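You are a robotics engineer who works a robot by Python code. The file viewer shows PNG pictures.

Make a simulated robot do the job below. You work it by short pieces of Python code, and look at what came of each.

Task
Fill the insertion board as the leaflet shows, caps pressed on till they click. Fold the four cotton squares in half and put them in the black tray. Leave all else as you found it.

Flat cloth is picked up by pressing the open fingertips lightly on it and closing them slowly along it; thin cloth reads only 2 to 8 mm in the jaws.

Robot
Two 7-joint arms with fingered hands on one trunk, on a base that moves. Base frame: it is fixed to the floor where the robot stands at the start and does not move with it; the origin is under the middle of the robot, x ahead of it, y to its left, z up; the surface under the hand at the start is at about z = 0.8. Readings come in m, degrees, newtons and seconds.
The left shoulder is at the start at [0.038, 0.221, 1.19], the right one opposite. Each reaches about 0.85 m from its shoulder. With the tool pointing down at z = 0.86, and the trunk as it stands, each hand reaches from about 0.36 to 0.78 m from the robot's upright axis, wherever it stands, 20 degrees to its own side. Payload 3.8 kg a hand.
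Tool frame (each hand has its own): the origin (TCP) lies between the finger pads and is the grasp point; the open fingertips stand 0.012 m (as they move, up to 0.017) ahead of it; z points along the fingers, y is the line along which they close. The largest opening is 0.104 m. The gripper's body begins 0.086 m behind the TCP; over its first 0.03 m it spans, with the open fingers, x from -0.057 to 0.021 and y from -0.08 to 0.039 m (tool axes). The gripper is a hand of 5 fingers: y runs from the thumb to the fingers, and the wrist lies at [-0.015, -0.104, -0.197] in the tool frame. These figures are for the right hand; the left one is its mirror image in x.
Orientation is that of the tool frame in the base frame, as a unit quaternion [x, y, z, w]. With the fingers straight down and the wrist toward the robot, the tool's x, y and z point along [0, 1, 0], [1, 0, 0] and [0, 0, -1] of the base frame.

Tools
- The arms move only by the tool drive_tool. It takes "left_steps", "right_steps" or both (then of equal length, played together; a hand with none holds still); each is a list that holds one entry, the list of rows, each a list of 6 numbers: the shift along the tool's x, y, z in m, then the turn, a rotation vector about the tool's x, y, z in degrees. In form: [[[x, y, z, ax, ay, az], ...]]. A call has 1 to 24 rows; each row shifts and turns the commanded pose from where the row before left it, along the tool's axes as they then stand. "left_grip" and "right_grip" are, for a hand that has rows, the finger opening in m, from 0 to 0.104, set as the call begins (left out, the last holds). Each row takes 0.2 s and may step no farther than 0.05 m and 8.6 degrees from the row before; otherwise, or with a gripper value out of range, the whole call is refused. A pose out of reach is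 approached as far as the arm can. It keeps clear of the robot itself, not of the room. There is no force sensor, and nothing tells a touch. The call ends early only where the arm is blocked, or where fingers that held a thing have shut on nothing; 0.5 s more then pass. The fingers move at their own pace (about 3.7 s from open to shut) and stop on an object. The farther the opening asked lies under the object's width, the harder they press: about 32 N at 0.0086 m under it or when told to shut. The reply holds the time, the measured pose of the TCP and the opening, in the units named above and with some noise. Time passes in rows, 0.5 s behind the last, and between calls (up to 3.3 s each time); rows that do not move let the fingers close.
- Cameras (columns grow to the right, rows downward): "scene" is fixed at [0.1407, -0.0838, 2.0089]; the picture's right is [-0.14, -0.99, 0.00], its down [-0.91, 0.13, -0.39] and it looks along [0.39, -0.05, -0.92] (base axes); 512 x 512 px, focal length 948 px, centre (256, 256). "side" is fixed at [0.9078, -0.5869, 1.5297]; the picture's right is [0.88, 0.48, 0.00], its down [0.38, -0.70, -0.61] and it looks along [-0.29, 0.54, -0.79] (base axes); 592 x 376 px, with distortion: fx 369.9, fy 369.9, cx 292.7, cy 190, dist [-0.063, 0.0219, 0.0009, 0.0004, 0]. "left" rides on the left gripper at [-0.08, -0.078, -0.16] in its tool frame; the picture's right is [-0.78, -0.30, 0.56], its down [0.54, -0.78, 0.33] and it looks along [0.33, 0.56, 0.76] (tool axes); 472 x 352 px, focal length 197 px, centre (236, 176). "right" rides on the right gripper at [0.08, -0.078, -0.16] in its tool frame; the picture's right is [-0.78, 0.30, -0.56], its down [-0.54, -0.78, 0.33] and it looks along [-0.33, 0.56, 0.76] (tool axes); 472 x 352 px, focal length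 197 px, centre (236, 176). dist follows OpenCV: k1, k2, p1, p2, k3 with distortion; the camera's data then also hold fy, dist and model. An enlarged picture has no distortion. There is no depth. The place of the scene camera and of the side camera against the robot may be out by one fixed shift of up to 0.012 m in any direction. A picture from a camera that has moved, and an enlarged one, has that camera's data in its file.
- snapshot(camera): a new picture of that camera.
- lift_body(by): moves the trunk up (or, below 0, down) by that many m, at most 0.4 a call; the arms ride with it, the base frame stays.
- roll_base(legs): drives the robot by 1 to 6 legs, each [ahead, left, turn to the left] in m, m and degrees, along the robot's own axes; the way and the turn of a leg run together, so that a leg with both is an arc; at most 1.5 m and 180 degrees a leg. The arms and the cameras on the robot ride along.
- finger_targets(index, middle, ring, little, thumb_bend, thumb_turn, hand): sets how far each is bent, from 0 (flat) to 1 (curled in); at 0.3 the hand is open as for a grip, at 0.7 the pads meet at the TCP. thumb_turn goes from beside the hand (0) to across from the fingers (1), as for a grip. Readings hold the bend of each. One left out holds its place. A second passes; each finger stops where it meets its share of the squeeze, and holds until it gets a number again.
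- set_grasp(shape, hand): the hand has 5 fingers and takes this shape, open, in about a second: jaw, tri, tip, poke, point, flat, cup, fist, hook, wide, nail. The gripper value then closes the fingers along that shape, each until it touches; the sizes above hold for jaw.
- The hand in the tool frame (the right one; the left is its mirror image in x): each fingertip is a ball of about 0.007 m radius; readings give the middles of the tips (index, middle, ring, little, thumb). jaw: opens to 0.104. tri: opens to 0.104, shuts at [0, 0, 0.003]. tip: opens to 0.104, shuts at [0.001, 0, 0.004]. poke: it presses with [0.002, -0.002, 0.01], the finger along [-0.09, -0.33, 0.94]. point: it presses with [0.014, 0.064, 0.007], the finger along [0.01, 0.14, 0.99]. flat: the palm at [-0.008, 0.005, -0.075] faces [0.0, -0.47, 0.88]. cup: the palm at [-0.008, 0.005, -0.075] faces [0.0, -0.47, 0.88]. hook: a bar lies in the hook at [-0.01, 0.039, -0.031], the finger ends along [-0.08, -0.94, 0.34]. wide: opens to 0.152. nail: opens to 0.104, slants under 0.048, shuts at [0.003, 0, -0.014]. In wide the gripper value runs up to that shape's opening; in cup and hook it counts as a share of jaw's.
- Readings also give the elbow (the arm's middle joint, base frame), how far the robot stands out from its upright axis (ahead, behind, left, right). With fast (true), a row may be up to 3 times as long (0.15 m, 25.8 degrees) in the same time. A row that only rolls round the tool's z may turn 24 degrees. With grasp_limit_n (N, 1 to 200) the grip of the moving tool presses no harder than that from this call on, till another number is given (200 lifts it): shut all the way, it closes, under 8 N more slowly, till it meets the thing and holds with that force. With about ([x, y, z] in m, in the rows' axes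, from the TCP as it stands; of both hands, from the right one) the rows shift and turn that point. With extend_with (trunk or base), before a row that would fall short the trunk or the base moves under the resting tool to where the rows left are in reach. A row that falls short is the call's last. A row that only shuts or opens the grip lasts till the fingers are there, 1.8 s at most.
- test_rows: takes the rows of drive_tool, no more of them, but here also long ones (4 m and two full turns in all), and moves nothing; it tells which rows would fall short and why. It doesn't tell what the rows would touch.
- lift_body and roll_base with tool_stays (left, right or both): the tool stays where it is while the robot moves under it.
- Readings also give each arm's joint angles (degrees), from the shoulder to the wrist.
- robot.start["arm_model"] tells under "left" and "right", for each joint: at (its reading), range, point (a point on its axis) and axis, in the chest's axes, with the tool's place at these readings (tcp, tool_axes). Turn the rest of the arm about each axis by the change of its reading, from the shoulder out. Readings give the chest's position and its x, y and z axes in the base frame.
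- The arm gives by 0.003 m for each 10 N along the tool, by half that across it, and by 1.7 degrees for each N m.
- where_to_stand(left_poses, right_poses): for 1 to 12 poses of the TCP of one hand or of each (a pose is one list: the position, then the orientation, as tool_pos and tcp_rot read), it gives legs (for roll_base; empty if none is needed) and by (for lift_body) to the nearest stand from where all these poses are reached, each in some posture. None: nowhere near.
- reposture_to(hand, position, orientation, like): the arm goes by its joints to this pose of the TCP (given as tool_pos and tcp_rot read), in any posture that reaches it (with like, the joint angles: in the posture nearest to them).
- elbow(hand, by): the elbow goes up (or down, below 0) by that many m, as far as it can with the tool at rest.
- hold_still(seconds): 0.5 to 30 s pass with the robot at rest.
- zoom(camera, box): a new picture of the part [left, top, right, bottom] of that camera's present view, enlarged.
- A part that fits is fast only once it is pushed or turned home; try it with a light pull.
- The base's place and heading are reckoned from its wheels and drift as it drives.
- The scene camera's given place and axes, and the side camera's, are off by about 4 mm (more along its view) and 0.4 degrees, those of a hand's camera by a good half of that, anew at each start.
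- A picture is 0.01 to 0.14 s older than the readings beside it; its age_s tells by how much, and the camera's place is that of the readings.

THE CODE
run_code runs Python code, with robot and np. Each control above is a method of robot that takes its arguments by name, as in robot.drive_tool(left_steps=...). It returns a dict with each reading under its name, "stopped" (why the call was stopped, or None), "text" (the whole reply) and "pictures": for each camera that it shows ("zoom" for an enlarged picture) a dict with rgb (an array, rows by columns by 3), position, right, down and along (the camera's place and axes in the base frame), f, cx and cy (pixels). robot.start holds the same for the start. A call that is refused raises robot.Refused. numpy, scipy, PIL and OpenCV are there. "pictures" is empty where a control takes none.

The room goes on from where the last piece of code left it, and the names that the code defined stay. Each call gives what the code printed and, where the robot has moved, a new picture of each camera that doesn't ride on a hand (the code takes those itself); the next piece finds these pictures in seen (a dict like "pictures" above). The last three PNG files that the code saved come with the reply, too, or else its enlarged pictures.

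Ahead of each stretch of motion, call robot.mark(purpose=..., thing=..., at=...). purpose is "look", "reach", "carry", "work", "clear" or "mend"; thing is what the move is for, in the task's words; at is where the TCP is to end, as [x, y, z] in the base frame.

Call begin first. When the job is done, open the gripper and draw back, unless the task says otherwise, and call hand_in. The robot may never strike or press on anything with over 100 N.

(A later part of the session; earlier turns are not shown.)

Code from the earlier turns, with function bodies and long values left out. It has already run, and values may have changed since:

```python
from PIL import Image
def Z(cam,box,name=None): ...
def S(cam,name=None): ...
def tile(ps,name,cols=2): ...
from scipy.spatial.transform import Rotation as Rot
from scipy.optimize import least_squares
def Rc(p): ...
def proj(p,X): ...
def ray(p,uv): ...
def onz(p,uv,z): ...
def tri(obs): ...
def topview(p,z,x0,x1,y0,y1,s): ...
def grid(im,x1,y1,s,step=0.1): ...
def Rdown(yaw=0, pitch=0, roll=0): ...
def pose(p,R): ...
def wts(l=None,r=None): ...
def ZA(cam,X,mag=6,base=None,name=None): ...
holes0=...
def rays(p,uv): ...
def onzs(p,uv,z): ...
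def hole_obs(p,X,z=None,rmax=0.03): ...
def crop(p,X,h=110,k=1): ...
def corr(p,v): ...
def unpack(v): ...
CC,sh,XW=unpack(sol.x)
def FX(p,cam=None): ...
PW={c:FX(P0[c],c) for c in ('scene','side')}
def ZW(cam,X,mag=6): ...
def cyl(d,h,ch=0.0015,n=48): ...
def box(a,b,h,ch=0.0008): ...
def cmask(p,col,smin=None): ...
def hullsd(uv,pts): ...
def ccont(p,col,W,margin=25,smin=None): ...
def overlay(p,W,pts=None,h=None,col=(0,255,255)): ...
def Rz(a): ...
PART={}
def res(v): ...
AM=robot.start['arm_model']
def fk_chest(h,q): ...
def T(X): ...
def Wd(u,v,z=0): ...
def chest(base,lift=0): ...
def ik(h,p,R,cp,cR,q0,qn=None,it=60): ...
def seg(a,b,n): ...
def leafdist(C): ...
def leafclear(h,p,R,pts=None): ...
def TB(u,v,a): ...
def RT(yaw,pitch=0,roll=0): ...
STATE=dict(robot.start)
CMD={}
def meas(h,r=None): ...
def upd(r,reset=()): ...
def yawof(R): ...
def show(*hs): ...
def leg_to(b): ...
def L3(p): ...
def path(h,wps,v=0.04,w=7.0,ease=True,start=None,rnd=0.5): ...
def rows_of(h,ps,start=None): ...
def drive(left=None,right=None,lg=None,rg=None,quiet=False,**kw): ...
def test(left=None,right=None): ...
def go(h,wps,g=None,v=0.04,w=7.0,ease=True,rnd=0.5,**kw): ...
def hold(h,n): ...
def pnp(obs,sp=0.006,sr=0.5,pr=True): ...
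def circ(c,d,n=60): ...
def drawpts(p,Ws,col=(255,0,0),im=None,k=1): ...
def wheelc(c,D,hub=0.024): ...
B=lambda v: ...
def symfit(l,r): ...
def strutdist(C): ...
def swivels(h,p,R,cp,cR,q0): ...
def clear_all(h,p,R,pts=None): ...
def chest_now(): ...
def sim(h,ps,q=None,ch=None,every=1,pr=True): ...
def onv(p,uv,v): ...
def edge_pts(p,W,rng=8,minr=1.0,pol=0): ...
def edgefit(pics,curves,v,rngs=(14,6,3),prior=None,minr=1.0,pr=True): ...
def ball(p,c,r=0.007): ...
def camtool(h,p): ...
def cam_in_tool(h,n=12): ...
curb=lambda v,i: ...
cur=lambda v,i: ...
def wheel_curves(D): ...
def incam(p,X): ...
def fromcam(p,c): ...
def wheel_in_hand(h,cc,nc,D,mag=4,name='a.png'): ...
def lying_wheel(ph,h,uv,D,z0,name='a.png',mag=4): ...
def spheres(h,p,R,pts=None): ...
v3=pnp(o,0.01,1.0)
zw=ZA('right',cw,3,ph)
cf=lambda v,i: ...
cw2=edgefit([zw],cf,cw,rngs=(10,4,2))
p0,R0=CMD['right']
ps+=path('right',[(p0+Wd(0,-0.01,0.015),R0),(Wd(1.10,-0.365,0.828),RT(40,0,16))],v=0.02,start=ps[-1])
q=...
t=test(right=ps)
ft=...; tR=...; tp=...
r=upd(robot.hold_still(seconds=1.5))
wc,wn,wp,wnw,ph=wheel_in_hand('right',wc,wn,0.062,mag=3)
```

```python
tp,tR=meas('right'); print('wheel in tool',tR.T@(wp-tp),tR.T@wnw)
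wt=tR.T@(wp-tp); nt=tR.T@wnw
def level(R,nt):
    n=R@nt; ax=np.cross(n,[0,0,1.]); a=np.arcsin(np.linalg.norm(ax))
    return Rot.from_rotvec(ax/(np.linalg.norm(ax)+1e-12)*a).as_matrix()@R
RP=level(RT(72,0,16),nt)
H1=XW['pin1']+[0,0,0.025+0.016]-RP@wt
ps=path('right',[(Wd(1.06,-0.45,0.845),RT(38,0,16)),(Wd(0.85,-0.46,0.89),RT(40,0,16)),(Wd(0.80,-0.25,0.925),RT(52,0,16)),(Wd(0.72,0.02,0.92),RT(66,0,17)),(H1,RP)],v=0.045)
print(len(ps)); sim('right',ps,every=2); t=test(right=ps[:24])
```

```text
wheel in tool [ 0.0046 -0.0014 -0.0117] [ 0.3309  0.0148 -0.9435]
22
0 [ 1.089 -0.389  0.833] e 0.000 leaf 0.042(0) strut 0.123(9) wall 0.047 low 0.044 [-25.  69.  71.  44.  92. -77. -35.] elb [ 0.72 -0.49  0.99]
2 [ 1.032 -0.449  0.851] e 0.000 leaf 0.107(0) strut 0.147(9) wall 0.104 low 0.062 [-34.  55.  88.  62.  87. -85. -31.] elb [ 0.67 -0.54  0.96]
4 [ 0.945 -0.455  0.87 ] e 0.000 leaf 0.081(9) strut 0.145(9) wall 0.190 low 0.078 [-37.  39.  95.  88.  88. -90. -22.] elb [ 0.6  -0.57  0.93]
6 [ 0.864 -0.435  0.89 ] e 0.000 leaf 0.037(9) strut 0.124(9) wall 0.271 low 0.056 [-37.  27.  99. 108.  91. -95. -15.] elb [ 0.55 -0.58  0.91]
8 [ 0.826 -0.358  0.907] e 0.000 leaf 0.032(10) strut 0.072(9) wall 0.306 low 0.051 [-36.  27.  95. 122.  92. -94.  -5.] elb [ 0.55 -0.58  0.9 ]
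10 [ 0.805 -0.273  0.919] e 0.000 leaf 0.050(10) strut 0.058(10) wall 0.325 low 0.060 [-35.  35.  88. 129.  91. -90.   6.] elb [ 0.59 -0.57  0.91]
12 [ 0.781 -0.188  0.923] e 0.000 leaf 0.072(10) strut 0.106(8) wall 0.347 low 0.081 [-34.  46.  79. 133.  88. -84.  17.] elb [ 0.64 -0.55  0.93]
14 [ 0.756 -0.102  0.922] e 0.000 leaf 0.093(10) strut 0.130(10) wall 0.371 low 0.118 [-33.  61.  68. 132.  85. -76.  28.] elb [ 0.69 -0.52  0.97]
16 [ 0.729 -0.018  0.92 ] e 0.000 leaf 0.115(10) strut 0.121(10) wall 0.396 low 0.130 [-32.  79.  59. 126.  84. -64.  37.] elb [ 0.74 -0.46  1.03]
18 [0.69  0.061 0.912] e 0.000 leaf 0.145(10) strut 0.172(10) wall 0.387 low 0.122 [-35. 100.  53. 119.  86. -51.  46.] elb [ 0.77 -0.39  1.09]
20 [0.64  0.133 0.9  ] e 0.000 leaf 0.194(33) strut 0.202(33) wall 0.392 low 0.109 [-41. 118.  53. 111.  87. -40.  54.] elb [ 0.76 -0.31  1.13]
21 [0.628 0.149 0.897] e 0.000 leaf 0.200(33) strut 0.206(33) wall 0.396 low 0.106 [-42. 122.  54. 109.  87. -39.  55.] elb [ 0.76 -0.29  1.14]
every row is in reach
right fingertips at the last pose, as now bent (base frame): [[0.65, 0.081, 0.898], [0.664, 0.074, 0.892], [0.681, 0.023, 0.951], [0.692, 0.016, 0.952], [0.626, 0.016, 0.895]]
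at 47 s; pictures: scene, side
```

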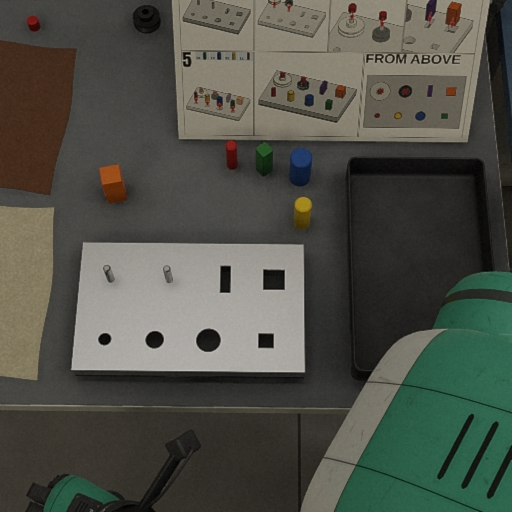

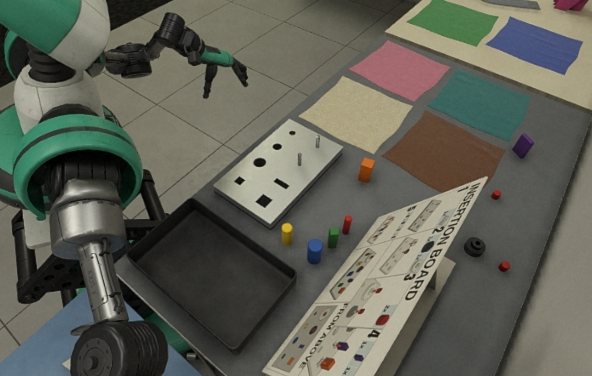

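```python
robot.mark(purpose='carry',thing='white wheel',at=L3(XW['pin1']+[0,0,-0.027]))
r=upd(robot.elbow(hand='right',by=0.035),('right',)); print(T(r['right_elbow']),r['right_joint angles'],r['right_opening'])
ps=path('right',[(Wd(1.06,-0.455,0.845),RT(38,0,16)),(Wd(0.835,-0.475,0.90),RT(40,0,16)),(Wd(0.79,-0.25,0.925),RT(52,0,16)),(Wd(0.72,0.02,0.92),RT(66,0,17)),(H1,RP)],v=0.045)
sim('right',ps,every=2); t=test(right=ps[:24])
```

```text
[ 0.7355 -0.4818  1.0351] [-55.5, 77.6, 69.9, 39.4, 123.4, -65.9, -39.2] 0.0492
0 [ 1.09  -0.388  0.832] e 0.000 leaf 0.042(0) strut 0.123(9) wall 0.046 low 0.044 [-57.  73.  75.  43. 119. -67. -38.] elb [ 0.72 -0.5   1.03]
2 [ 1.038 -0.453  0.85 ] e 0.000 leaf 0.109(0) strut 0.153(9) wall 0.098 low 0.061 [-62.  57.  86.  59. 113. -71. -35.] elb [ 0.67 -0.56  1.02]
4 [ 0.954 -0.464  0.871] e 0.000 leaf 0.093(9) strut 0.154(9) wall 0.182 low 0.082 [-64.  39.  92.  84. 111. -72. -27.] elb [ 0.59 -0.61  1.02]
6 [ 0.871 -0.461  0.892] e 0.000 leaf 0.062(9) strut 0.150(9) wall 0.265 low 0.103 [-64.  24.  96. 104. 111. -75. -22.] elb [ 0.52 -0.63  1.01]
8 [ 0.82  -0.397  0.909] e 0.000 leaf 0.052(9) strut 0.105(9) wall 0.313 low 0.120 [-64.  20.  98. 120. 111. -74. -14.] elb [ 0.49 -0.63  1.01]
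10 [ 0.802 -0.312  0.918] e 0.000 leaf 0.052(10) strut 0.078(10) wall 0.329 low 0.129 [-64.  27.  97. 129. 108. -71.  -2.] elb [ 0.53 -0.62  1.01]
12 [ 0.783 -0.226  0.923] e 0.000 leaf 0.070(10) strut 0.084(10) wall 0.346 low 0.134 [-64.  39.  96. 134. 102. -67.  11.] elb [ 0.59 -0.61  1.02]
14 [ 0.762 -0.142  0.923] e 0.000 leaf 0.088(10) strut 0.146(9) wall 0.366 low 0.134 [-64.  55.  93. 134.  95. -64.  24.] elb [ 0.66 -0.57  1.03]
16 [ 0.74  -0.057  0.921] e 0.000 leaf 0.106(10) strut 0.119(10) wall 0.386 low 0.132 [-64.  73.  90. 130.  89. -61.  34.] elb [ 0.72 -0.5   1.04]
18 [0.71  0.024 0.917] e 0.000 leaf 0.130(10) strut 0.144(10) wall 0.394 low 0.127 [-64.  90.  86. 123.  85. -57.  42.] elb [ 0.76 -0.43  1.06]
20 [0.664 0.098 0.906] e 0.000 leaf 0.156(33) strut 0.178(33) wall 0.381 low 0.116 [-64. 106.  83. 116.  81. -53.  49.] elb [ 0.77 -0.35  1.07]
22 [0.628 0.149 0.897] e 0.000 leaf 0.164(33) strut 0.172(33) wall 0.386 low 0.106 [-64. 117.  80. 109.  80. -49.  53.] elb [ 0.77 -0.29  1.08]
every row is in reach
right fingertips at the last pose, as now bent (base frame): [[0.652, 0.083, 0.897], [0.667, 0.075, 0.891], [0.683, 0.025, 0.95], [0.695, 0.018, 0.951], [0.629, 0.017, 0.894]]
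at 48 s; pictures: scene, side
```

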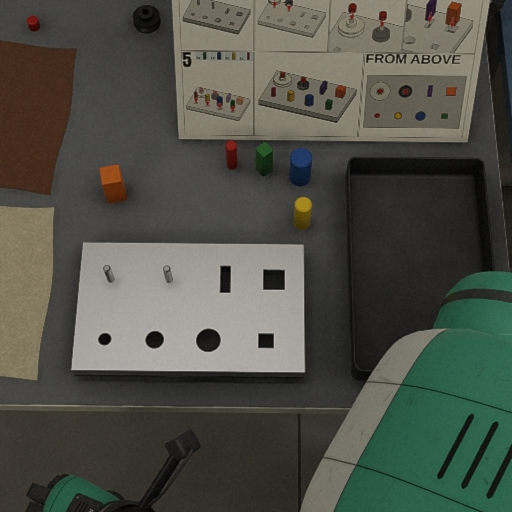

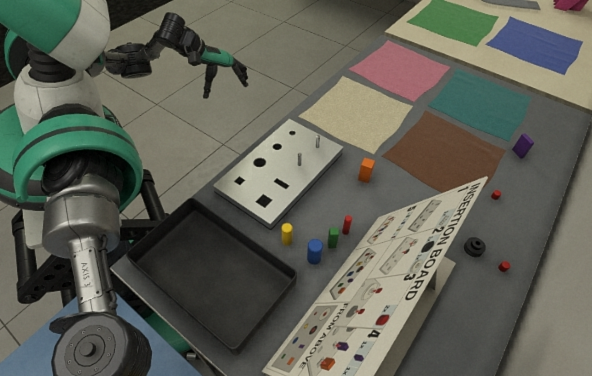

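```python
drive(right=ps); print(T(STATE['right_elbow']))
wc,wn,wp,wnw,ph=wheel_in_hand('right',wc,wn,0.062,mag=3)
tp,tR=meas('right'); ft=np.array(STATE['right_fingertips']); print([tp+tR@ft[i]-wp for i in(0,1,4)])
tile([ZW('scene',XW['pin1'],4),ZW('side',XW['pin1'],5)],'b.png')
```

```text
right pos [0.6453 0.0502 0.8969] T [0.6295 0.1507 0.8969] yaw 62.7 z [-0.29   0.161 -0.943] cmd-meas mm [-1.5 -1.2  0.4] deg [ 0.2 -0.1  0.3] open 0.0492 q [-48.5, 120.2, 61.4, 108.6, 85.0, -42.0, 54.1]
t 53.3 base [0.1893, -0.3597, 57.7] chest [0.2142, -0.3237, 1.0664] [0.1338, 0.2111, 0.9683] [-0.145, 0.311]
[ 0.7626 -0.2891  1.1209]
edgefit n 163 med 0.01
wheel [0.6447 0.0491 0.9096] normal [-0.001  0.005  1.   ] shift in cam mm [0.1 0.  0.1]
[array([ 0.0067,  0.0339, -0.0132]), array([ 0.0221,  0.0267, -0.0195]), array([-0.0168, -0.0318, -0.0157])]
at 53 s; pictures: scene, side, a.png, b.png
```

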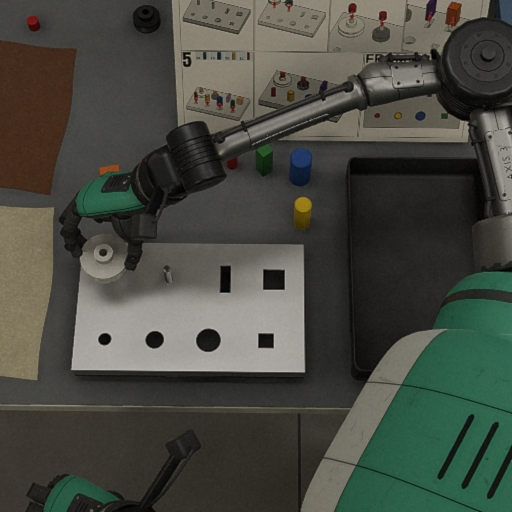

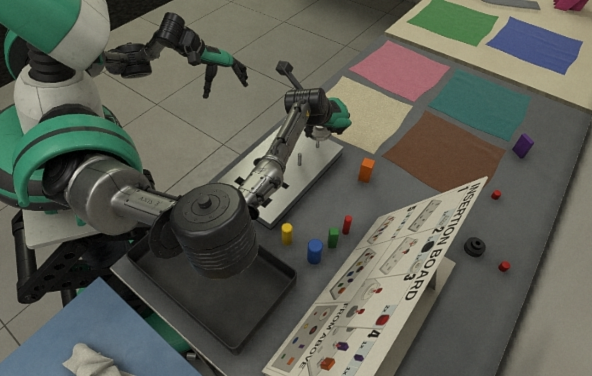

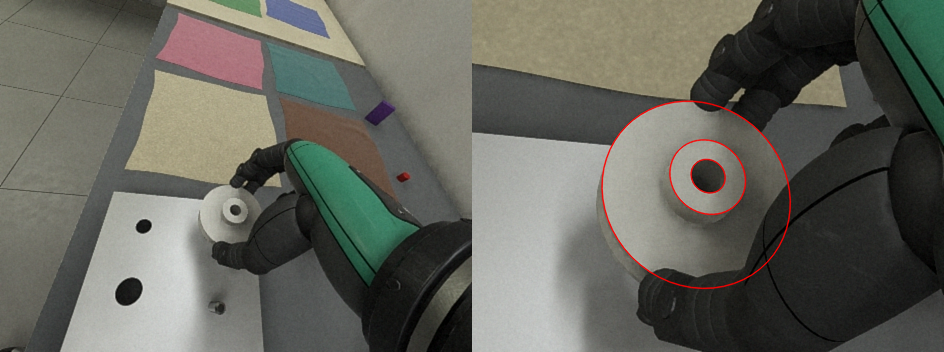

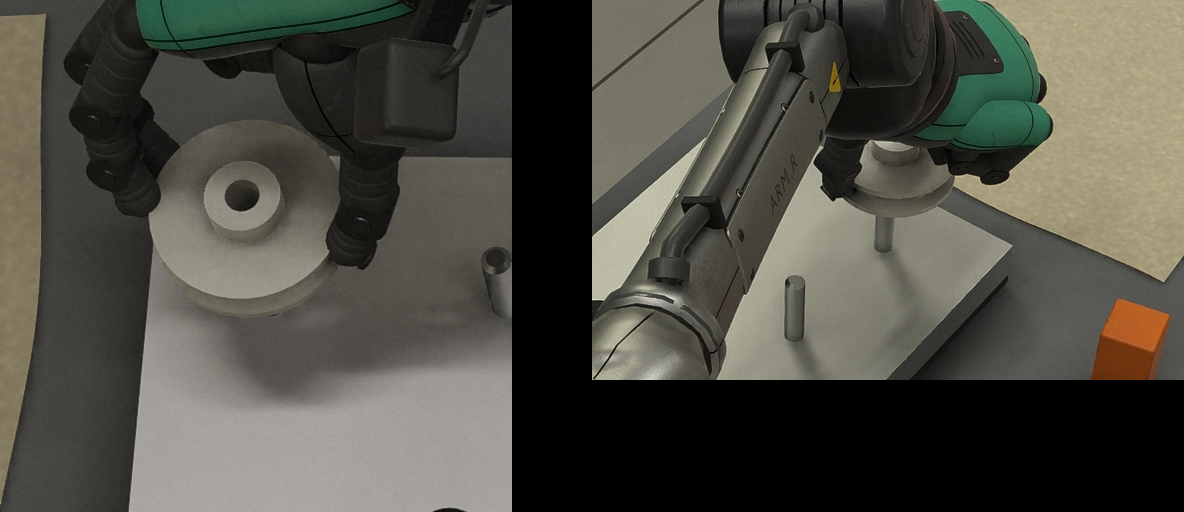

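```python
def hand_pnp(h,ph,keys,extra=(),v0=None,mag=4.5,pr=True):
    o=[]
    for k in keys:
        pc0=corr(ph,v0) if v0 is not None else ph
        pp=ZA(h,XW[k],mag,pc0); oo=hole_obs(corr(pp,v0) if v0 is not None else pp,XW[k],rmax=0.03); o.append((pp,XW[k],oo['uv'],0.4))
        if pr: print(k,((oo['c']-XW[k])*1000).round(1),np.round(oo['rect'][1],1))
    return o,pnp(o+list(extra),0.01,0.5,pr)
zs=[ZW('scene',wp,6),ZW('side',wp,6)]
def arc(c,d,a0,a1,n=40): a=np.radians(np.linspace(a0,a1,n)); return np.array(c)+np.c_[np.cos(a),np.sin(a),0*a]*d/2
def cf(v,i):
    if i==0: return wheel_curves(0.062)(v,0)
    R=Rot.from_rotvec([v[3]*10,v[4]*10,0]).as_matrix()
    return [arc([0,0,-0.010],0.062,-120,0)@R.T+v[:3],arc([0,0,-0.025],0.062,-120,0)@R.T+v[:3]]
c0=onz(ZW('scene',XW['pin1'],4),(241,196),0.9096)
vv=edgefit(zs,cf,np.r_[c0,0,0],rngs=(8,4,2),minr=1.5); print(vv[:3],np.degrees(vv[3:]*10),'off pin mm',(vv[:3]-XW['pin1'])*1000)
o,vp=hand_pnp('right',ph,['red','yellow'])
print('hand cam: off pin',(fromcam(corr(ph,vp),wc)-XW['pin1'])*1000)
tile([drawpts(z,cf(vv,i)) for i,z in enumerate(zs)],'a.png')
```

```text
edgefit n 221 med 0.29
[0.6465 0.0461 0.9088] [ 0.3232 -0.1811] off pin mm [ 3.817  -1.7246 39.903 ]
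red [-0.9  1.9  0. ] [17.3 17.2]
yellow [-0.4  2.2  0. ] [24.4 24.3]
pnp [ 0.6 -2.5  1.3] [-0.    0.01 -0.36] res [ 0. -0. -0.  0.]
hand cam: off pin [ 2.9493 -1.5315 42.0466]
at 53 s; pictures: a.png
```

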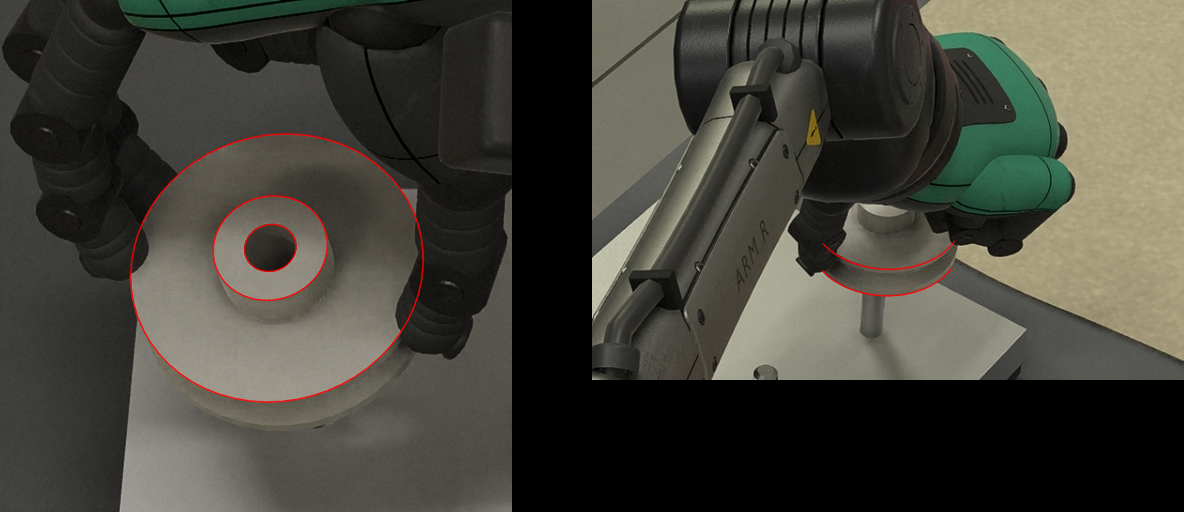

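```python
p0,R0=CMD['right']; A=p0+[-0.0036,0.0017,0]
ps=[(A+[0,0,-z],R0) for z in(0.005,0.011,0.016,0.021,0.025)]
drive(right=ps)
wc,wn,wp,wnw,ph=wheel_in_hand('right',wc,wn,0.062,mag=3)
zs=[ZW('scene',wp,6),ZW('side',wp,6)]
vv=edgefit(zs,cf,np.r_[XW['pin1']+[0,0,0.015],0,0],rngs=(8,4,2),minr=1.5); print(np.degrees(vv[3:]*10),'off pin mm',(vv[:3]-XW['pin1'])*1000)
```

```text
right pos [0.6426 0.0522 0.8726] T [0.6265 0.1523 0.8726] yaw 62.6 z [-0.287  0.163 -0.944] cmd-meas mm [-2.4 -1.5 -0.3] deg [0.1 0.  0.3] open 0.0492 q [-48.0, 121.9, 56.3, 108.8, 82.2, -37.3, 57.3]
t 54.6 base [0.1894, -0.3596, 57.7] chest [0.2139, -0.3239, 1.0675] [0.1331, 0.2102, 0.9686] [-0.145, 0.311]
edgefit n 166 med 0.11
wheel [0.6419 0.051  0.885 ] normal [0.    0.003 1.   ] shift in cam mm [0. 0. 0.]
edgefit n 222 med 0.31
[ 0.306 -0.028] off pin mm [ 1.0632  0.4565 15.538 ]
at 55 s; pictures: scene, side, a.png
```

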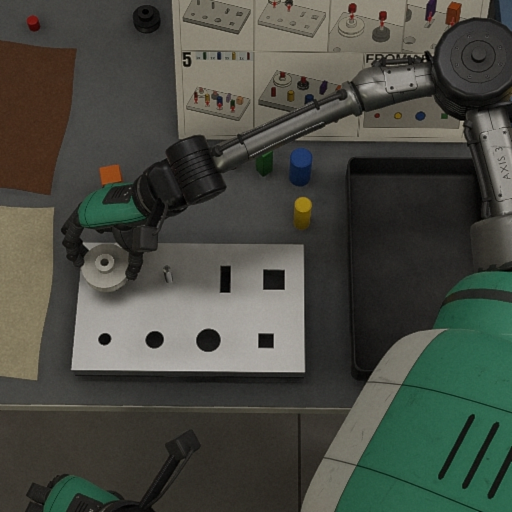

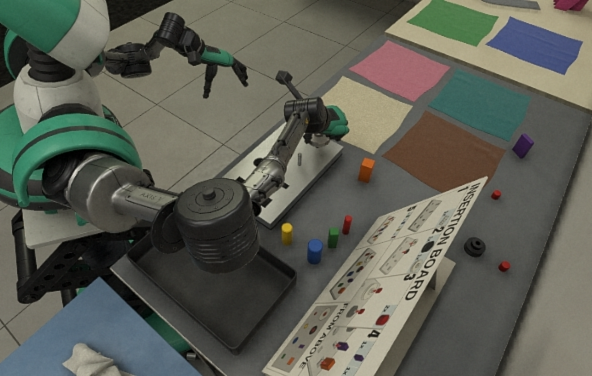

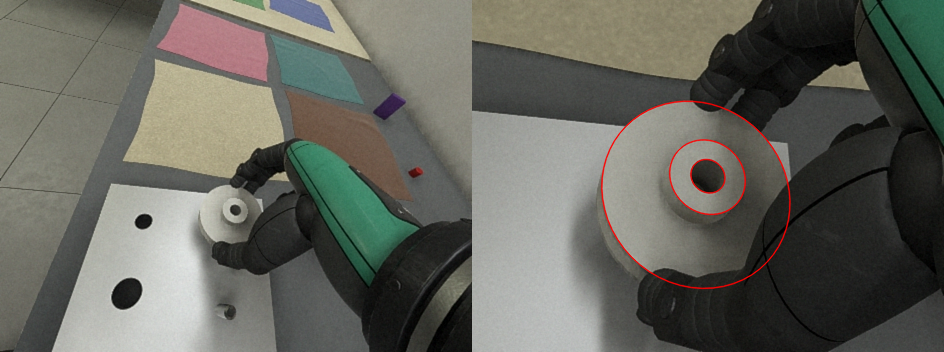

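```python
p0,R0=CMD['right']; A=p0+[-0.0009,-0.0004,0]
drive(right=[(A+[0,0,-z],R0) for z in(0.007,0.016,0.024,0.030)])
robot.mark(purpose='clear',thing='white wheel',at=L3(CMD['right'][0]+[0,0,0.1]))
drive(right=hold('right',1),rg=0.071); print(STATE['right_fingertips'])
tile([ZW('scene',XW['pin1'],4),ZW('side',XW['pin1'],5)],'a.png')
def chest(base,lift=0):
    k=-lift/0.12; R=Rz(base[2])
    return R@np.array([-0.0018+0.045*k,0,1.1934-0.127*k])+[base[0],base[1],0], R@Rot.from_euler('y',5.6+8.9*k,degrees=True).as_matrix()
def margin(h,q):
    rg=np.array(AM[h]['range']); return np.minimum(q-rg[:,0],rg[:,1]-q).min()
SEED=[np.array([61,48,-53,130,43,-97,63.]),np.array([-14,75,40,45,110,-60,-20.]),np.array([0,100,20,120,70,-50,50.])]
def best_ik(h,p,yaws,ch,pitch=0,roll=0):
    best=(-99,None,None,None)
    for y in yaws:
        R=RT(y,pitch,roll)
        for s in SEED:
            q,e,pts=ik(h,p,R,*ch,s,it=40)
            if e<0.001:
                m=margin(h,q)
                if m>best[0]: best=(m,y,q,pts)
    return best
TG=dict(bw=(XW['bw']-[0,0,0.012],(-45,)),capB=(np.r_[PART['capB'][:2],0.81],(-25,)),pin1=(XW['pin1'],(-80,-110,-130)),pin2=(XW['pin2'],(-80,-110)))
for v_ in (0.22,0.28,0.34):
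  for hd,u_ in ((-55,0.24),(-70,0.262)):
    for lift in(-0.12,-0.04):
        ch=chest(TB(u_,v_,hd),lift); s=''
        for k,(p_,ys) in TG.items():
            m,y,q,pts=best_ik('left',p_,ys,ch); s+=' %s %s %s %s|'%(k,round(m),y,None if q is None else np.round(q[[1,3,5]]).astype(int))
        print(v_,hd,lift,s)
```

```text
right pos [0.6415 0.0514 0.8424] T [0.6255 0.1513 0.8424] yaw 62.8 z [-0.288  0.161 -0.944] cmd-meas mm [-2.2 -1.1 -0.1] deg [ 0.2 -0.   0.2] open 0.0492 q [-50.6, 122.6, 54.3, 108.7, 77.4, -33.9, 60.5]
t 55.8 base [0.1893, -0.3596, 57.7] chest [0.214, -0.3238, 1.0673] [0.1333, 0.2104, 0.9685] [-0.145, 0.311]
right pos [0.6416 0.0516 0.8422] T [0.6256 0.1515 0.8422] yaw 62.8 z [-0.288  0.161 -0.944] cmd-meas mm [-2.3 -1.3  0.1] deg [ 0.2 -0.   0.2] open 0.0708 q [-50.6, 122.7, 54.3, 108.7, 77.4, -33.9, 60.6]
t 57.3 base [0.1893, -0.3596, 57.7] chest [0.214, -0.3239, 1.0673] [0.1332, 0.2103, 0.9685] [-0.145, 0.311]
[[0.0094, 0.0418, 0.0041], [-0.0085, 0.042, 0.0037], [-0.0253, -0.0066, -0.0568], [-0.0366, -0.0078, -0.0631], [0.0, -0.0441, 0.0027]]
0.22 -55 -0.12  bw 63 -45 [ 81  69 -52]| capB 44 -25 [ 63  46 -58]| pin1 -99 None None| pin2 -99 None None|
0.22 -55 -0.04  bw 52 -45 [ 61  54 -53]| capB -99 None None| pin1 6 -130 [ 46 138 -88]| pin2 6 -110 [ 71 138 -57]|
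0.22 -70 -0.12  bw 41 -45 [ 55  81 -74]| capB 50 -25 [ 67  64 -65]| pin1 -99 None None| pin2 -99 None None|
0.22 -70 -0.04  bw 54 -45 [ 54  72 -61]| capB 49 -25 [ 63  51 -53]| pin1 -99 None None| pin2 -99 None None|
0.28 -55 -0.12  bw 57 -45 [ 70  65 -58]| capB 34 -25 [ 53  36 -58]| pin1 4 -130 [ 59 140 -88]| pin2 5 -110 [ 88 139 -56]|
0.28 -55 -0.04  bw 45 -45 [ 59  47 -48]| capB -99 None None| pin1 11 -130 [ 70 133 -66]| pin2 13 -110 [106 131 -29]|
0.28 -70 -0.12  bw 45 -45 [ 61  79 -70]| capB 55 -25 [ 74  61 -60]| pin1 -99 None None| pin2 -99 None None|
0.28 -70 -0.04  bw 59 -45 [ 60  69 -56]| capB 44 -25 [ 70  46 -46]| pin1 -99 None None| pin2 -99 None None|
0.34 -55 -0.12  bw 54 -45 [ 59  57 -61]| capB -99 None None| pin1 10 -130 [ 89 134 -61]| pin2 14 -110 [107 130 -44]|
0.34 -55 -0.04  bw 32 -45 [ 45  34 -51]| capB -99 None None| pin1 18 -130 [107 126 -37]| pin2 22 -110 [124 122 -20]|
0.34 -70 -0.12  bw 52 -45 [ 69  75 -63]| capB 52 -25 [ 72  54 -60]| pin1 -99 None None| pin2 -99 None None|
0.34 -70 -0.04  bw 62 -45 [ 84  64 -35]| capB 32 -25 [ 61  34 -48]| pin1 5 -130 [ 46 139 -81]| pin2 8 -110 [ 76 136 -51]|
at 57 s; pictures: scene, side, a.png
```

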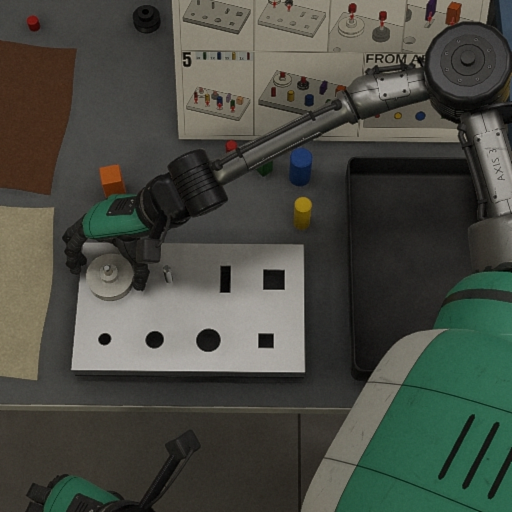

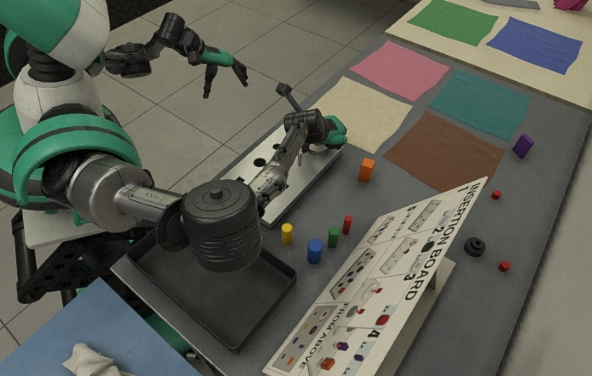

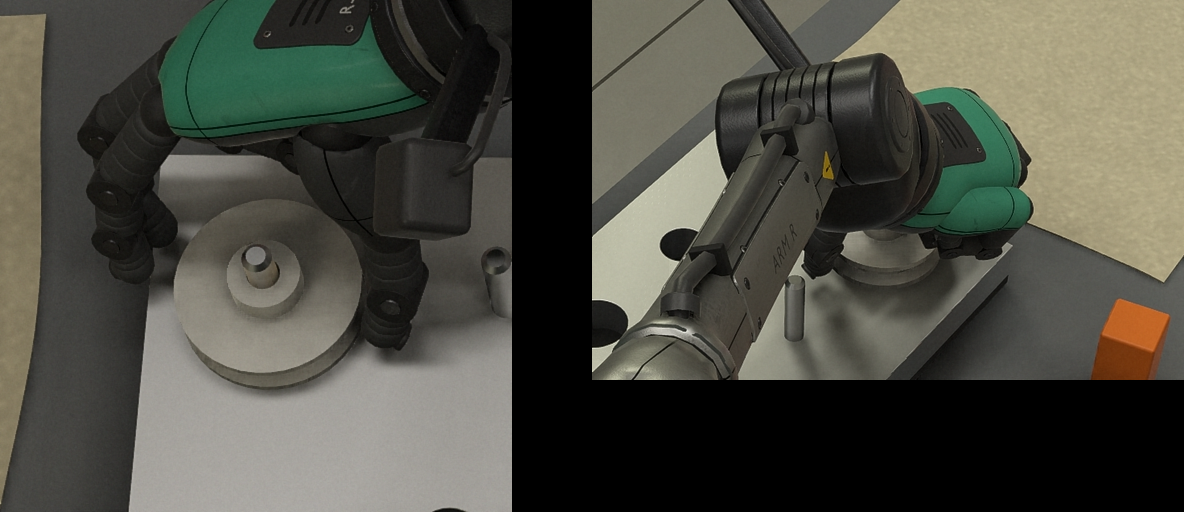

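```python
pz=FX(Z('side',[110,150,210,230]),'side'); Image.fromarray((255*(pz['rgb']/255.)**0.6).astype(np.uint8)).save('a.png')
bx=STATE['robot x, y, heading']
f=lambda v:proj(PW['side'],B([v[0],0.13,v[1]]))[0]-[147,175]
print(least_squares(f,[0.15,0.7]).x)
TG=dict(bw=(XW['bw']-[0,0,0.015],(-45,)),capB=(np.r_[PART['capB'][:2],0.81],(-25,)),pin1=(XW['pin1'],(-110,-130)),pin2=(XW['pin2'],(-90,-110)),pur=(XW['purple']+[0,0,0.04],(-90,)))
for u_,v_,hd,lift in ((0.245,0.31,-58,-0.12),(0.245,0.33,-60,-0.12),(0.25,0.36,-63,-0.12),(0.25,0.33,-62,-0.08),(0.255,0.39,-66,-0.12),(0.255,0.36,-66,-0.07)):
        ch=chest(TB(u_,v_,hd),lift); s=''
        for k,(p_,ys) in TG.items():
            m,y,q,pts=best_ik('left',p_,ys,ch); s+=' %s %s %s %s|'%(k,round(m),y,None if q is None else np.round(q[[1,3,5]]).astype(int))
        print(u_,v_,hd,lift,T(ch[0]+ch[1]@[0.04,0.221,0]).round(3),s)
print(wts(l=[pose(XW['bw']-[0,0,0.015],RT(-45)),pose(np.r_[PART['capB'][:2],0.81],RT(-25)),pose(XW['pin1'],RT(-120)),pose(XW['pin2'],RT(-110))]))
```

```text
[0.1599 0.6558]
0.245 0.31 -58 -0.12 [0.476 0.358 1.056]  bw 58 -45 [ 72  66 -57]| capB 36 -25 [ 55  38 -59]| pin1 4 -130 [ 61 140 -86]| pin2 6 -110 [ 90 138 -54]| pur 12 -90 [123 132 -34]|
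0.245 0.33 -60 -0.12 [0.477 0.37  1.056]  bw 59 -45 [ 72  65 -56]| capB 35 -25 [ 55  37 -58]| pin1 5 -130 [ 62 139 -84]| pin2 8 -110 [ 92 136 -53]| pur 14 -90 [123 130 -34]|
0.25 0.36 -63 -0.12 [0.484 0.387 1.056]  bw 59 -45 [ 74  65 -56]| capB 35 -25 [ 56  37 -59]| pin1 6 -130 [ 74 138 -70]| pin2 10 -110 [ 94 134 -52]| pur 17 -90 [114 127 -47]|
0.25 0.33 -62 -0.08 [0.477 0.374 1.101]  bw 60 -45 [ 72  62 -49]| capB 28 -25 [ 54  30 -52]| pin1 6 -130 [ 58 138 -81]| pin2 9 -110 [ 91 135 -47]| pur 16 -90 [124 128 -30]|
0.255 0.39 -66 -0.12 [0.49  0.405 1.056]  bw 60 -45 [ 75  65 -55]| capB 35 -25 [ 57  37 -59]| pin1 7 -130 [ 66 137 -80]| pin2 12 -110 [ 95 132 -51]| pur 20 -90 [115 124 -47]|
0.255 0.36 -66 -0.07 [0.483 0.392 1.112]  bw 59 -45 [ 66  61 -54]| capB 25 -25 [ 55  27 -50]| pin1 7 -130 [ 58 137 -78]| pin2 11 -110 [ 92 133 -45]| pur 18 -90 [124 126 -31]|
legs: None
by: None
at 57 s; pictures: scene, side, a.png
```

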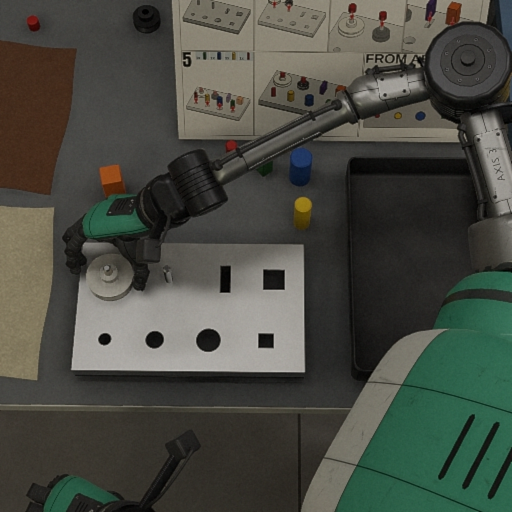

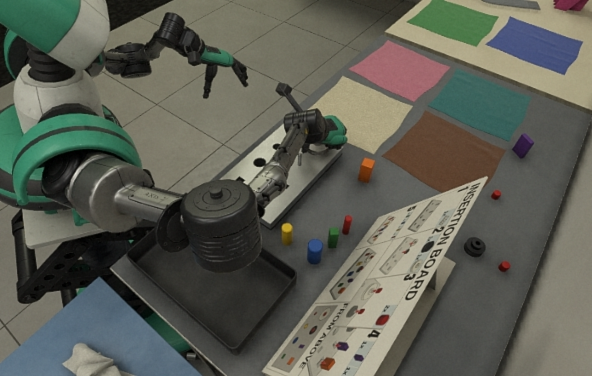

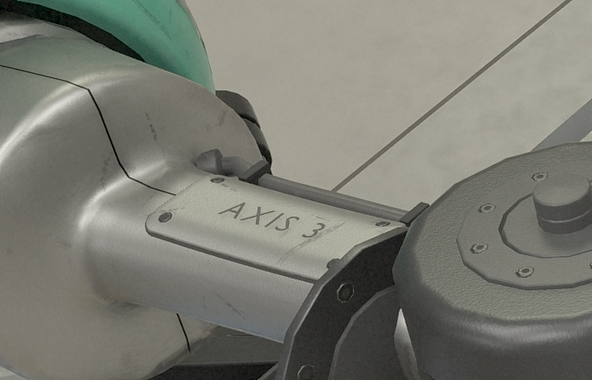

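```python
TG['pin1']=(XW['pin1'],(-100,-120)); TG['pin2']=(XW['pin2'],(-80,-100))
for u_,v_,hd,lift in ((0.28,0.38,-55,-0.12),(0.285,0.41,-60,-0.12),(0.29,0.44,-65,-0.12),(0.29,0.46,-70,-0.12),(0.28,0.35,-50,-0.12)):
        ch=chest(TB(u_,v_,hd),lift); s=''
        for k,(p_,ys) in TG.items():
            m,y,q,pts=best_ik('left',p_,ys,ch); s+=' %s %s %s %s|'%(k,round(m),y,None if q is None else np.round(q[[1,3,5]]).astype(int))
        print(u_,v_,hd,lift,T(ch[0]+ch[1]@[0.04,0.221,0]).round(3),s)
# withdraw right, raise left
p0,R0=CMD['right']; bx=STATE['robot x, y, heading']
pr1=path('right',[(p0+[0,0,0.06],R0),(B([0.45,-0.2,1.0]),Rdown(bx[2]+5))],v=0.04)
pl1=path('left',[(B([0.47,0.22,0.98]),Rdown(bx[2]))],v=0.03)
sim('right',pr1,every=2); sim('left',pl1,every=2); n=max(len(pr1),len(pl1)); test(left=pl1+[pl1[-1]]*(n-len(pl1)),right=pr1+[pr1[-1]]*(n-len(pr1)))
```

```text
0.28 0.38 -55 -0.12 [0.508 0.44  1.056]  bw 54 -45 [ 59  67 -61]| capB 36 -25 [ 44  38 -60]| pin1 6 -120 [112 138 -37]| pin2 12 -100 [130 132 -28]| pur 25 -90 [ 42 119 -81]|
0.285 0.41 -60 -0.12 [0.517 0.45  1.056]  bw 54 -45 [ 63  68 -61]| capB 39 -25 [ 49  41 -61]| pin1 6 -120 [ 98 138 -50]| pin2 13 -100 [117 131 -43]| pur 26 -90 [ 44 118 -81]|
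0.29 0.44 -65 -0.12 [0.525 0.459 1.056]  bw 56 -45 [ 68  69 -59]| capB 41 -25 [ 53  43 -62]| pin1 7 -120 [ 84 137 -59]| pin2 14 -100 [115 130 -45]| pur 28 -90 [ 47 116 -80]|
0.29 0.46 -70 -0.12 [0.526 0.459 1.056]  bw 58 -45 [ 74  70 -57]| capB 41 -25 [ 58  43 -61]| pin1 7 -120 [ 88 137 -56]| pin2 14 -100 [108 130 -48]| pur 28 -90 [ 52 116 -79]|
0.28 0.35 -50 -0.12 [0.502 0.429 1.056]  bw 53 -45 [ 55  66 -62]| capB 35 -25 [ 40  37 -60]| pin1 5 -120 [114 139 -36]| pin2 11 -100 [123 133 -38]| pur 23 -90 [ 40 121 -81]|
0 [0.624 0.15  0.865] e 0.000 leaf 0.191(33) strut 0.198(33) wall 0.394 low 0.074 [-48. 122.  55. 110.  81. -36.  59.] elb [ 0.76 -0.28  1.12]
2 [0.619 0.115 0.926] e 0.000 leaf 0.199(33) strut 0.208(33) wall 0.394 low 0.139 [-38. 117.  57. 117.  84. -49.  57.] elb [ 0.76 -0.31  1.14]
4 [0.611 0.053 0.969] e 0.000 leaf 0.202(33) strut 0.220(33) wall 0.395 low 0.189 [-28. 112.  59. 128.  84. -64.  58.] elb [ 0.76 -0.35  1.14]
6 [0.605 0.009 1.   ] e 0.000 leaf 0.206(33) strut 0.230(33) wall 0.397 low 0.208 [-21. 109.  61. 134.  88. -75.  57.] elb [ 0.76 -0.37  1.15]
0 [0.299 0.142 0.892] e 0.000 leaf 0.544(9) strut 0.560(0) wall 0.840 low 0.041 [  54.   39.  -33.  139.   36. -112.   54.] elb [-0.02  0.06  0.89]
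2 [0.267 0.165 0.932] e 0.000 leaf 0.589(9) strut 0.609(0) wall 0.873 low 0.064 [  57.   44.  -25.  137.   46. -113.   50.] elb [-0.04  0.07  0.91]
4 [0.234 0.188 0.971] e 0.000 leaf 0.636(9) strut 0.660(0) wall 0.906 low 0.090 [  61.   49.  -18.  133.   55. -113.   46.] elb [-0.06  0.07  0.94]
5 [0.227 0.193 0.98 ] e 0.000 leaf 0.647(9) strut 0.671(0) wall 0.913 low 0.096 [  62.   50.  -17.  132.   56. -113.   45.] elb [-0.06  0.07  0.95]
every row is in reach
left fingertips at the last pose, as now bent (base frame): [[0.291, 0.203, 0.975], [0.277, 0.212, 0.974], [0.263, 0.222, 0.978], [0.249, 0.228, 0.997], [0.223, 0.107, 0.977]]
right fingertips at the last pose, as now bent (base frame): [[0.612, -0.043, 0.997], [0.628, -0.051, 0.997], [0.62, -0.102, 1.058], [0.63, -0.109, 1.064], [0.58, -0.124, 0.998]]
at 57 s; pictures: scene, side
```

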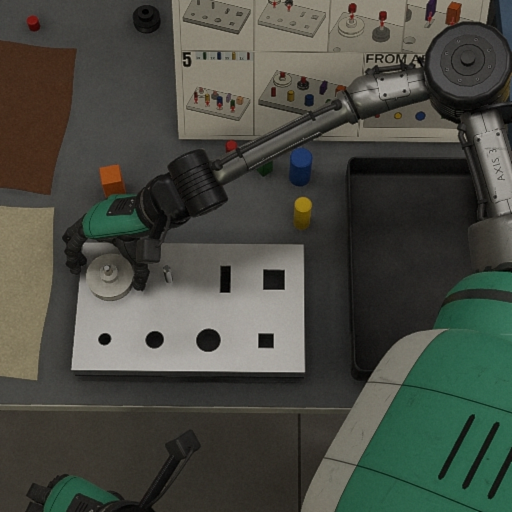

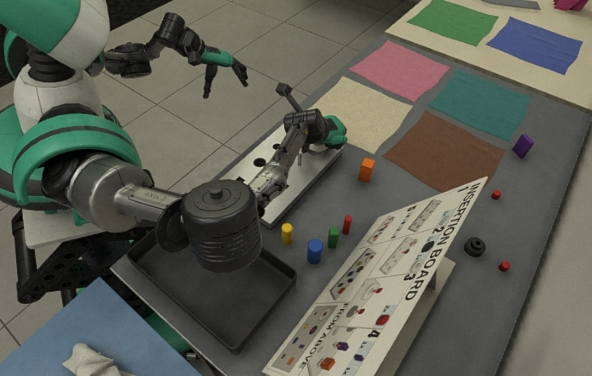

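```python
robot.mark(purpose='clear',thing='white wheel',at=L3(pr1[-1][0]))
drive(left=pl1,right=pr1,lg=0.075)
b=TB(0.285,0.455,-65); print(b,leg_to(b))
robot.mark(purpose='reach',thing='black wheel',at=L3(XW['bw']-[0,0,0.015]))
r=upd(robot.roll_base(legs=[leg_to(b)]),('left','right')); show(); print(T(r['left_elbow']),T(r['right_elbow']),T(r['robot x, y, heading'][:2]))
tile([S('left'),S('right')],'a.png')
```

```text
left pos [0.2546 0.1571 0.9783] T [0.2268 0.1951 0.9783] yaw 58.0 z [-0.007 -0.004 -1.   ] cmd-meas mm [-0.1 -1.9  1.7] deg [ 0.2 -0.4 -0.3] open 0.0774 q [71.6, 61.6, -29.6, 131.5, 65.5, -102.8, 51.0]
right pos [ 0.601  -0.0845  1.0009] T [0.6068 0.0107 1.0009] yaw 62.6 z [-0.003 -0.003 -1.   ] cmd-meas mm [-2.2 -1.6 -0.9] deg [ 0.2 -0.2  0.1] open 0.0708 q [-19.8, 109.2, 60.9, 132.9, 88.5, -75.0, 56.6]
t 59.4 base [0.1894, -0.3596, 57.7] chest [0.2141, -0.3235, 1.0657] [0.1344, 0.2121, 0.968] [-0.145, 0.311]
[np.float64(0.35278211287714134), np.float64(0.404715678182587), np.float64(-74.01603155269444)] [0.0670989989345625, 0.9822018073465758, -131.71603155269446]
left pos [0.6821 0.0127 0.9788] T [0.6717 0.1194 0.9788] yaw -75.4 z [ 0.001  0.008 -1.   ] cmd-meas mm [0. 0. 0.] deg [0. 0. 0.] open 0.0774 q [71.6, 61.6, -29.6, 131.5, 65.5, -102.8, 51.0]
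right pos [ 0.2688 -0.074   1.0007] T [ 0.2771 -0.031   1.0007] yaw -70.7 z [ 0.001  0.004 -1.   ] cmd-meas mm [0. 0. 0.] deg [0. 0. 0.] open 0.0708 q [-19.8, 109.2, 60.9, 132.9, 88.5, -75.0, 56.6]
t 65.3 base [0.3475, 0.4119, -75.8] chest [0.3601, 0.3714, 1.0657] [0.0619, -0.2427, 0.9681] [-0.145, 0.312]
[0.801  0.4451 0.9951] [-0.103   0.1204  1.147 ] [0.2787 0.4613 0.    ]
at 65 s; pictures: scene, side, a.png
```

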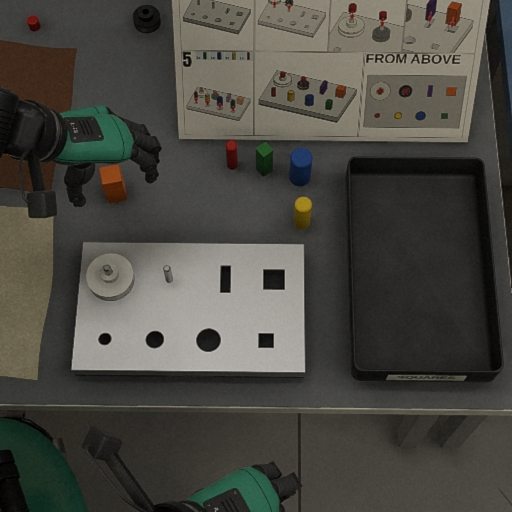

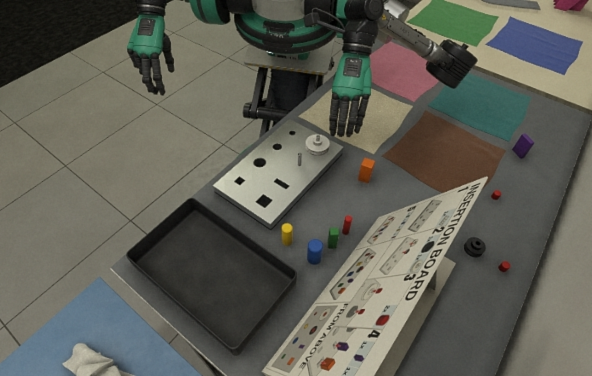

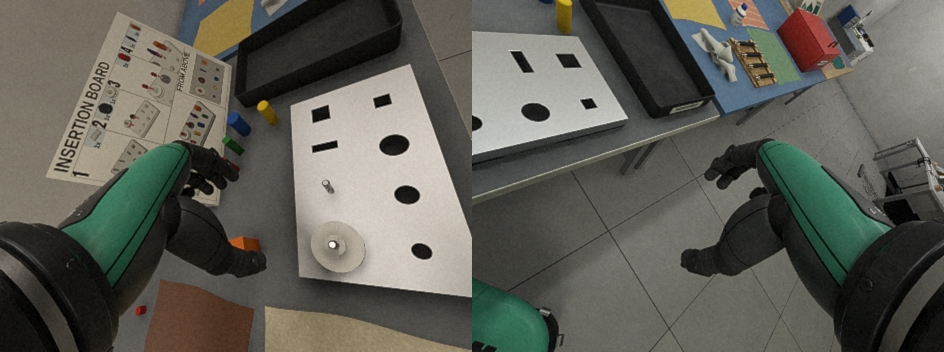

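```python
ph=S('left')
v0=pnp([(ph,XW[k],np.array(uv),2) for k,uv in dict(red=(422,251),yellow=(407,195),blue=(394,145),green=(382,101),purple=(324,147),orange=(321,113)).items()],0.02,1.5)
o,vp=hand_pnp('left',ph,list(holes0),v0=v0,mag=4)
class Dm:
    def __init__(s,ph,v): s.R=Rot.from_rotvec(v[3:]).as_matrix(); s.t=ph['position']+v[:3]-s.R@ph['position']
    def W(s,p): return s.R@p+s.t
    def rep(s,p): return s.R.T@(np.array(p)-s.t)
    def repR(s,R): return s.R.T@R
    def v(s,ph): return np.r_[s.W(ph['position'])-ph['position'],Rot.from_matrix(s.R).as_rotvec()]
    def pic(s,ph): return corr(ph,s.v(ph))
DL=Dm(ph,vp)
vflat=vp.copy(); vflat[3:5]=0; DLf=Dm(ph,vflat)
for k in('bw','capA','pin1'): print(k,(DL.rep(XW[k])-XW[k])*1000,(DLf.rep(XW[k])-XW[k])*1000)
robot.mark(purpose='reach',thing='black wheel',at=L3(XW['bw']-[0,0,0.015]))
r=upd(robot.set_grasp(shape='tri',hand='left')); print(r['left_fingertips'])
tp,tR=meas('left'); ft=np.array(r['left_fingertips'])
zs=[ZW('scene',DL.W(tp),4),ZW('side',DL.W(tp),6)]
for z in zs: z['rgb']=(255*(z['rgb']/255.)**0.6).astype(np.uint8)
tile([drawpts(z,[ball(z,DL.W(tp+tR@ft[i])) for i in(0,1,4)]) for z in zs],'a.png')
```

```text
pnp [17.2  0.6 -0.1] [0.17 0.06 1.52] res [-0.   0.1  0.  -0.2 -0.1 -0.1  0.1 -0.2  0.2 -0.1 -0.2  0.5]
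red [0.3 0.  0. ] [17.4 17.5]
yellow [0.2 0.1 0. ] [24.3 24.4]
blue [0.2 0.3 0. ] [32.1 32.3]
green [0.2 0.6 0. ] [20.1 20.5]
purple [ 0.1 -0.   0. ] [14.2 39.6]
orange [-0.1  0.2  0. ] [29.  29.4]
pnp [18.5  1.7 -0.4] [-0.01  0.36  1.61] res [-0.   0.  -0.1  0.   0.  -0.1 -0.  -0.2  0.2  0.  -0.1  0.3]
bw [-19.7701 -14.8988   3.3976] [-21.7402 -14.9478   0.4364]
capA [-14.851  -15.437    3.5615] [-16.8735 -15.4872   0.4364]
pin1 [-17.3911  -2.7327   0.6854] [-19.0906  -2.775    0.4364]
[[-0.0097, 0.0585, 0.0034], [0.0097, 0.0592, 0.0043], [0.0251, -0.0072, -0.0515], [0.0376, -0.0087, -0.0559], [0.0005, -0.0595, 0.0007]]
at 66 s; pictures: scene, side, a.png
```

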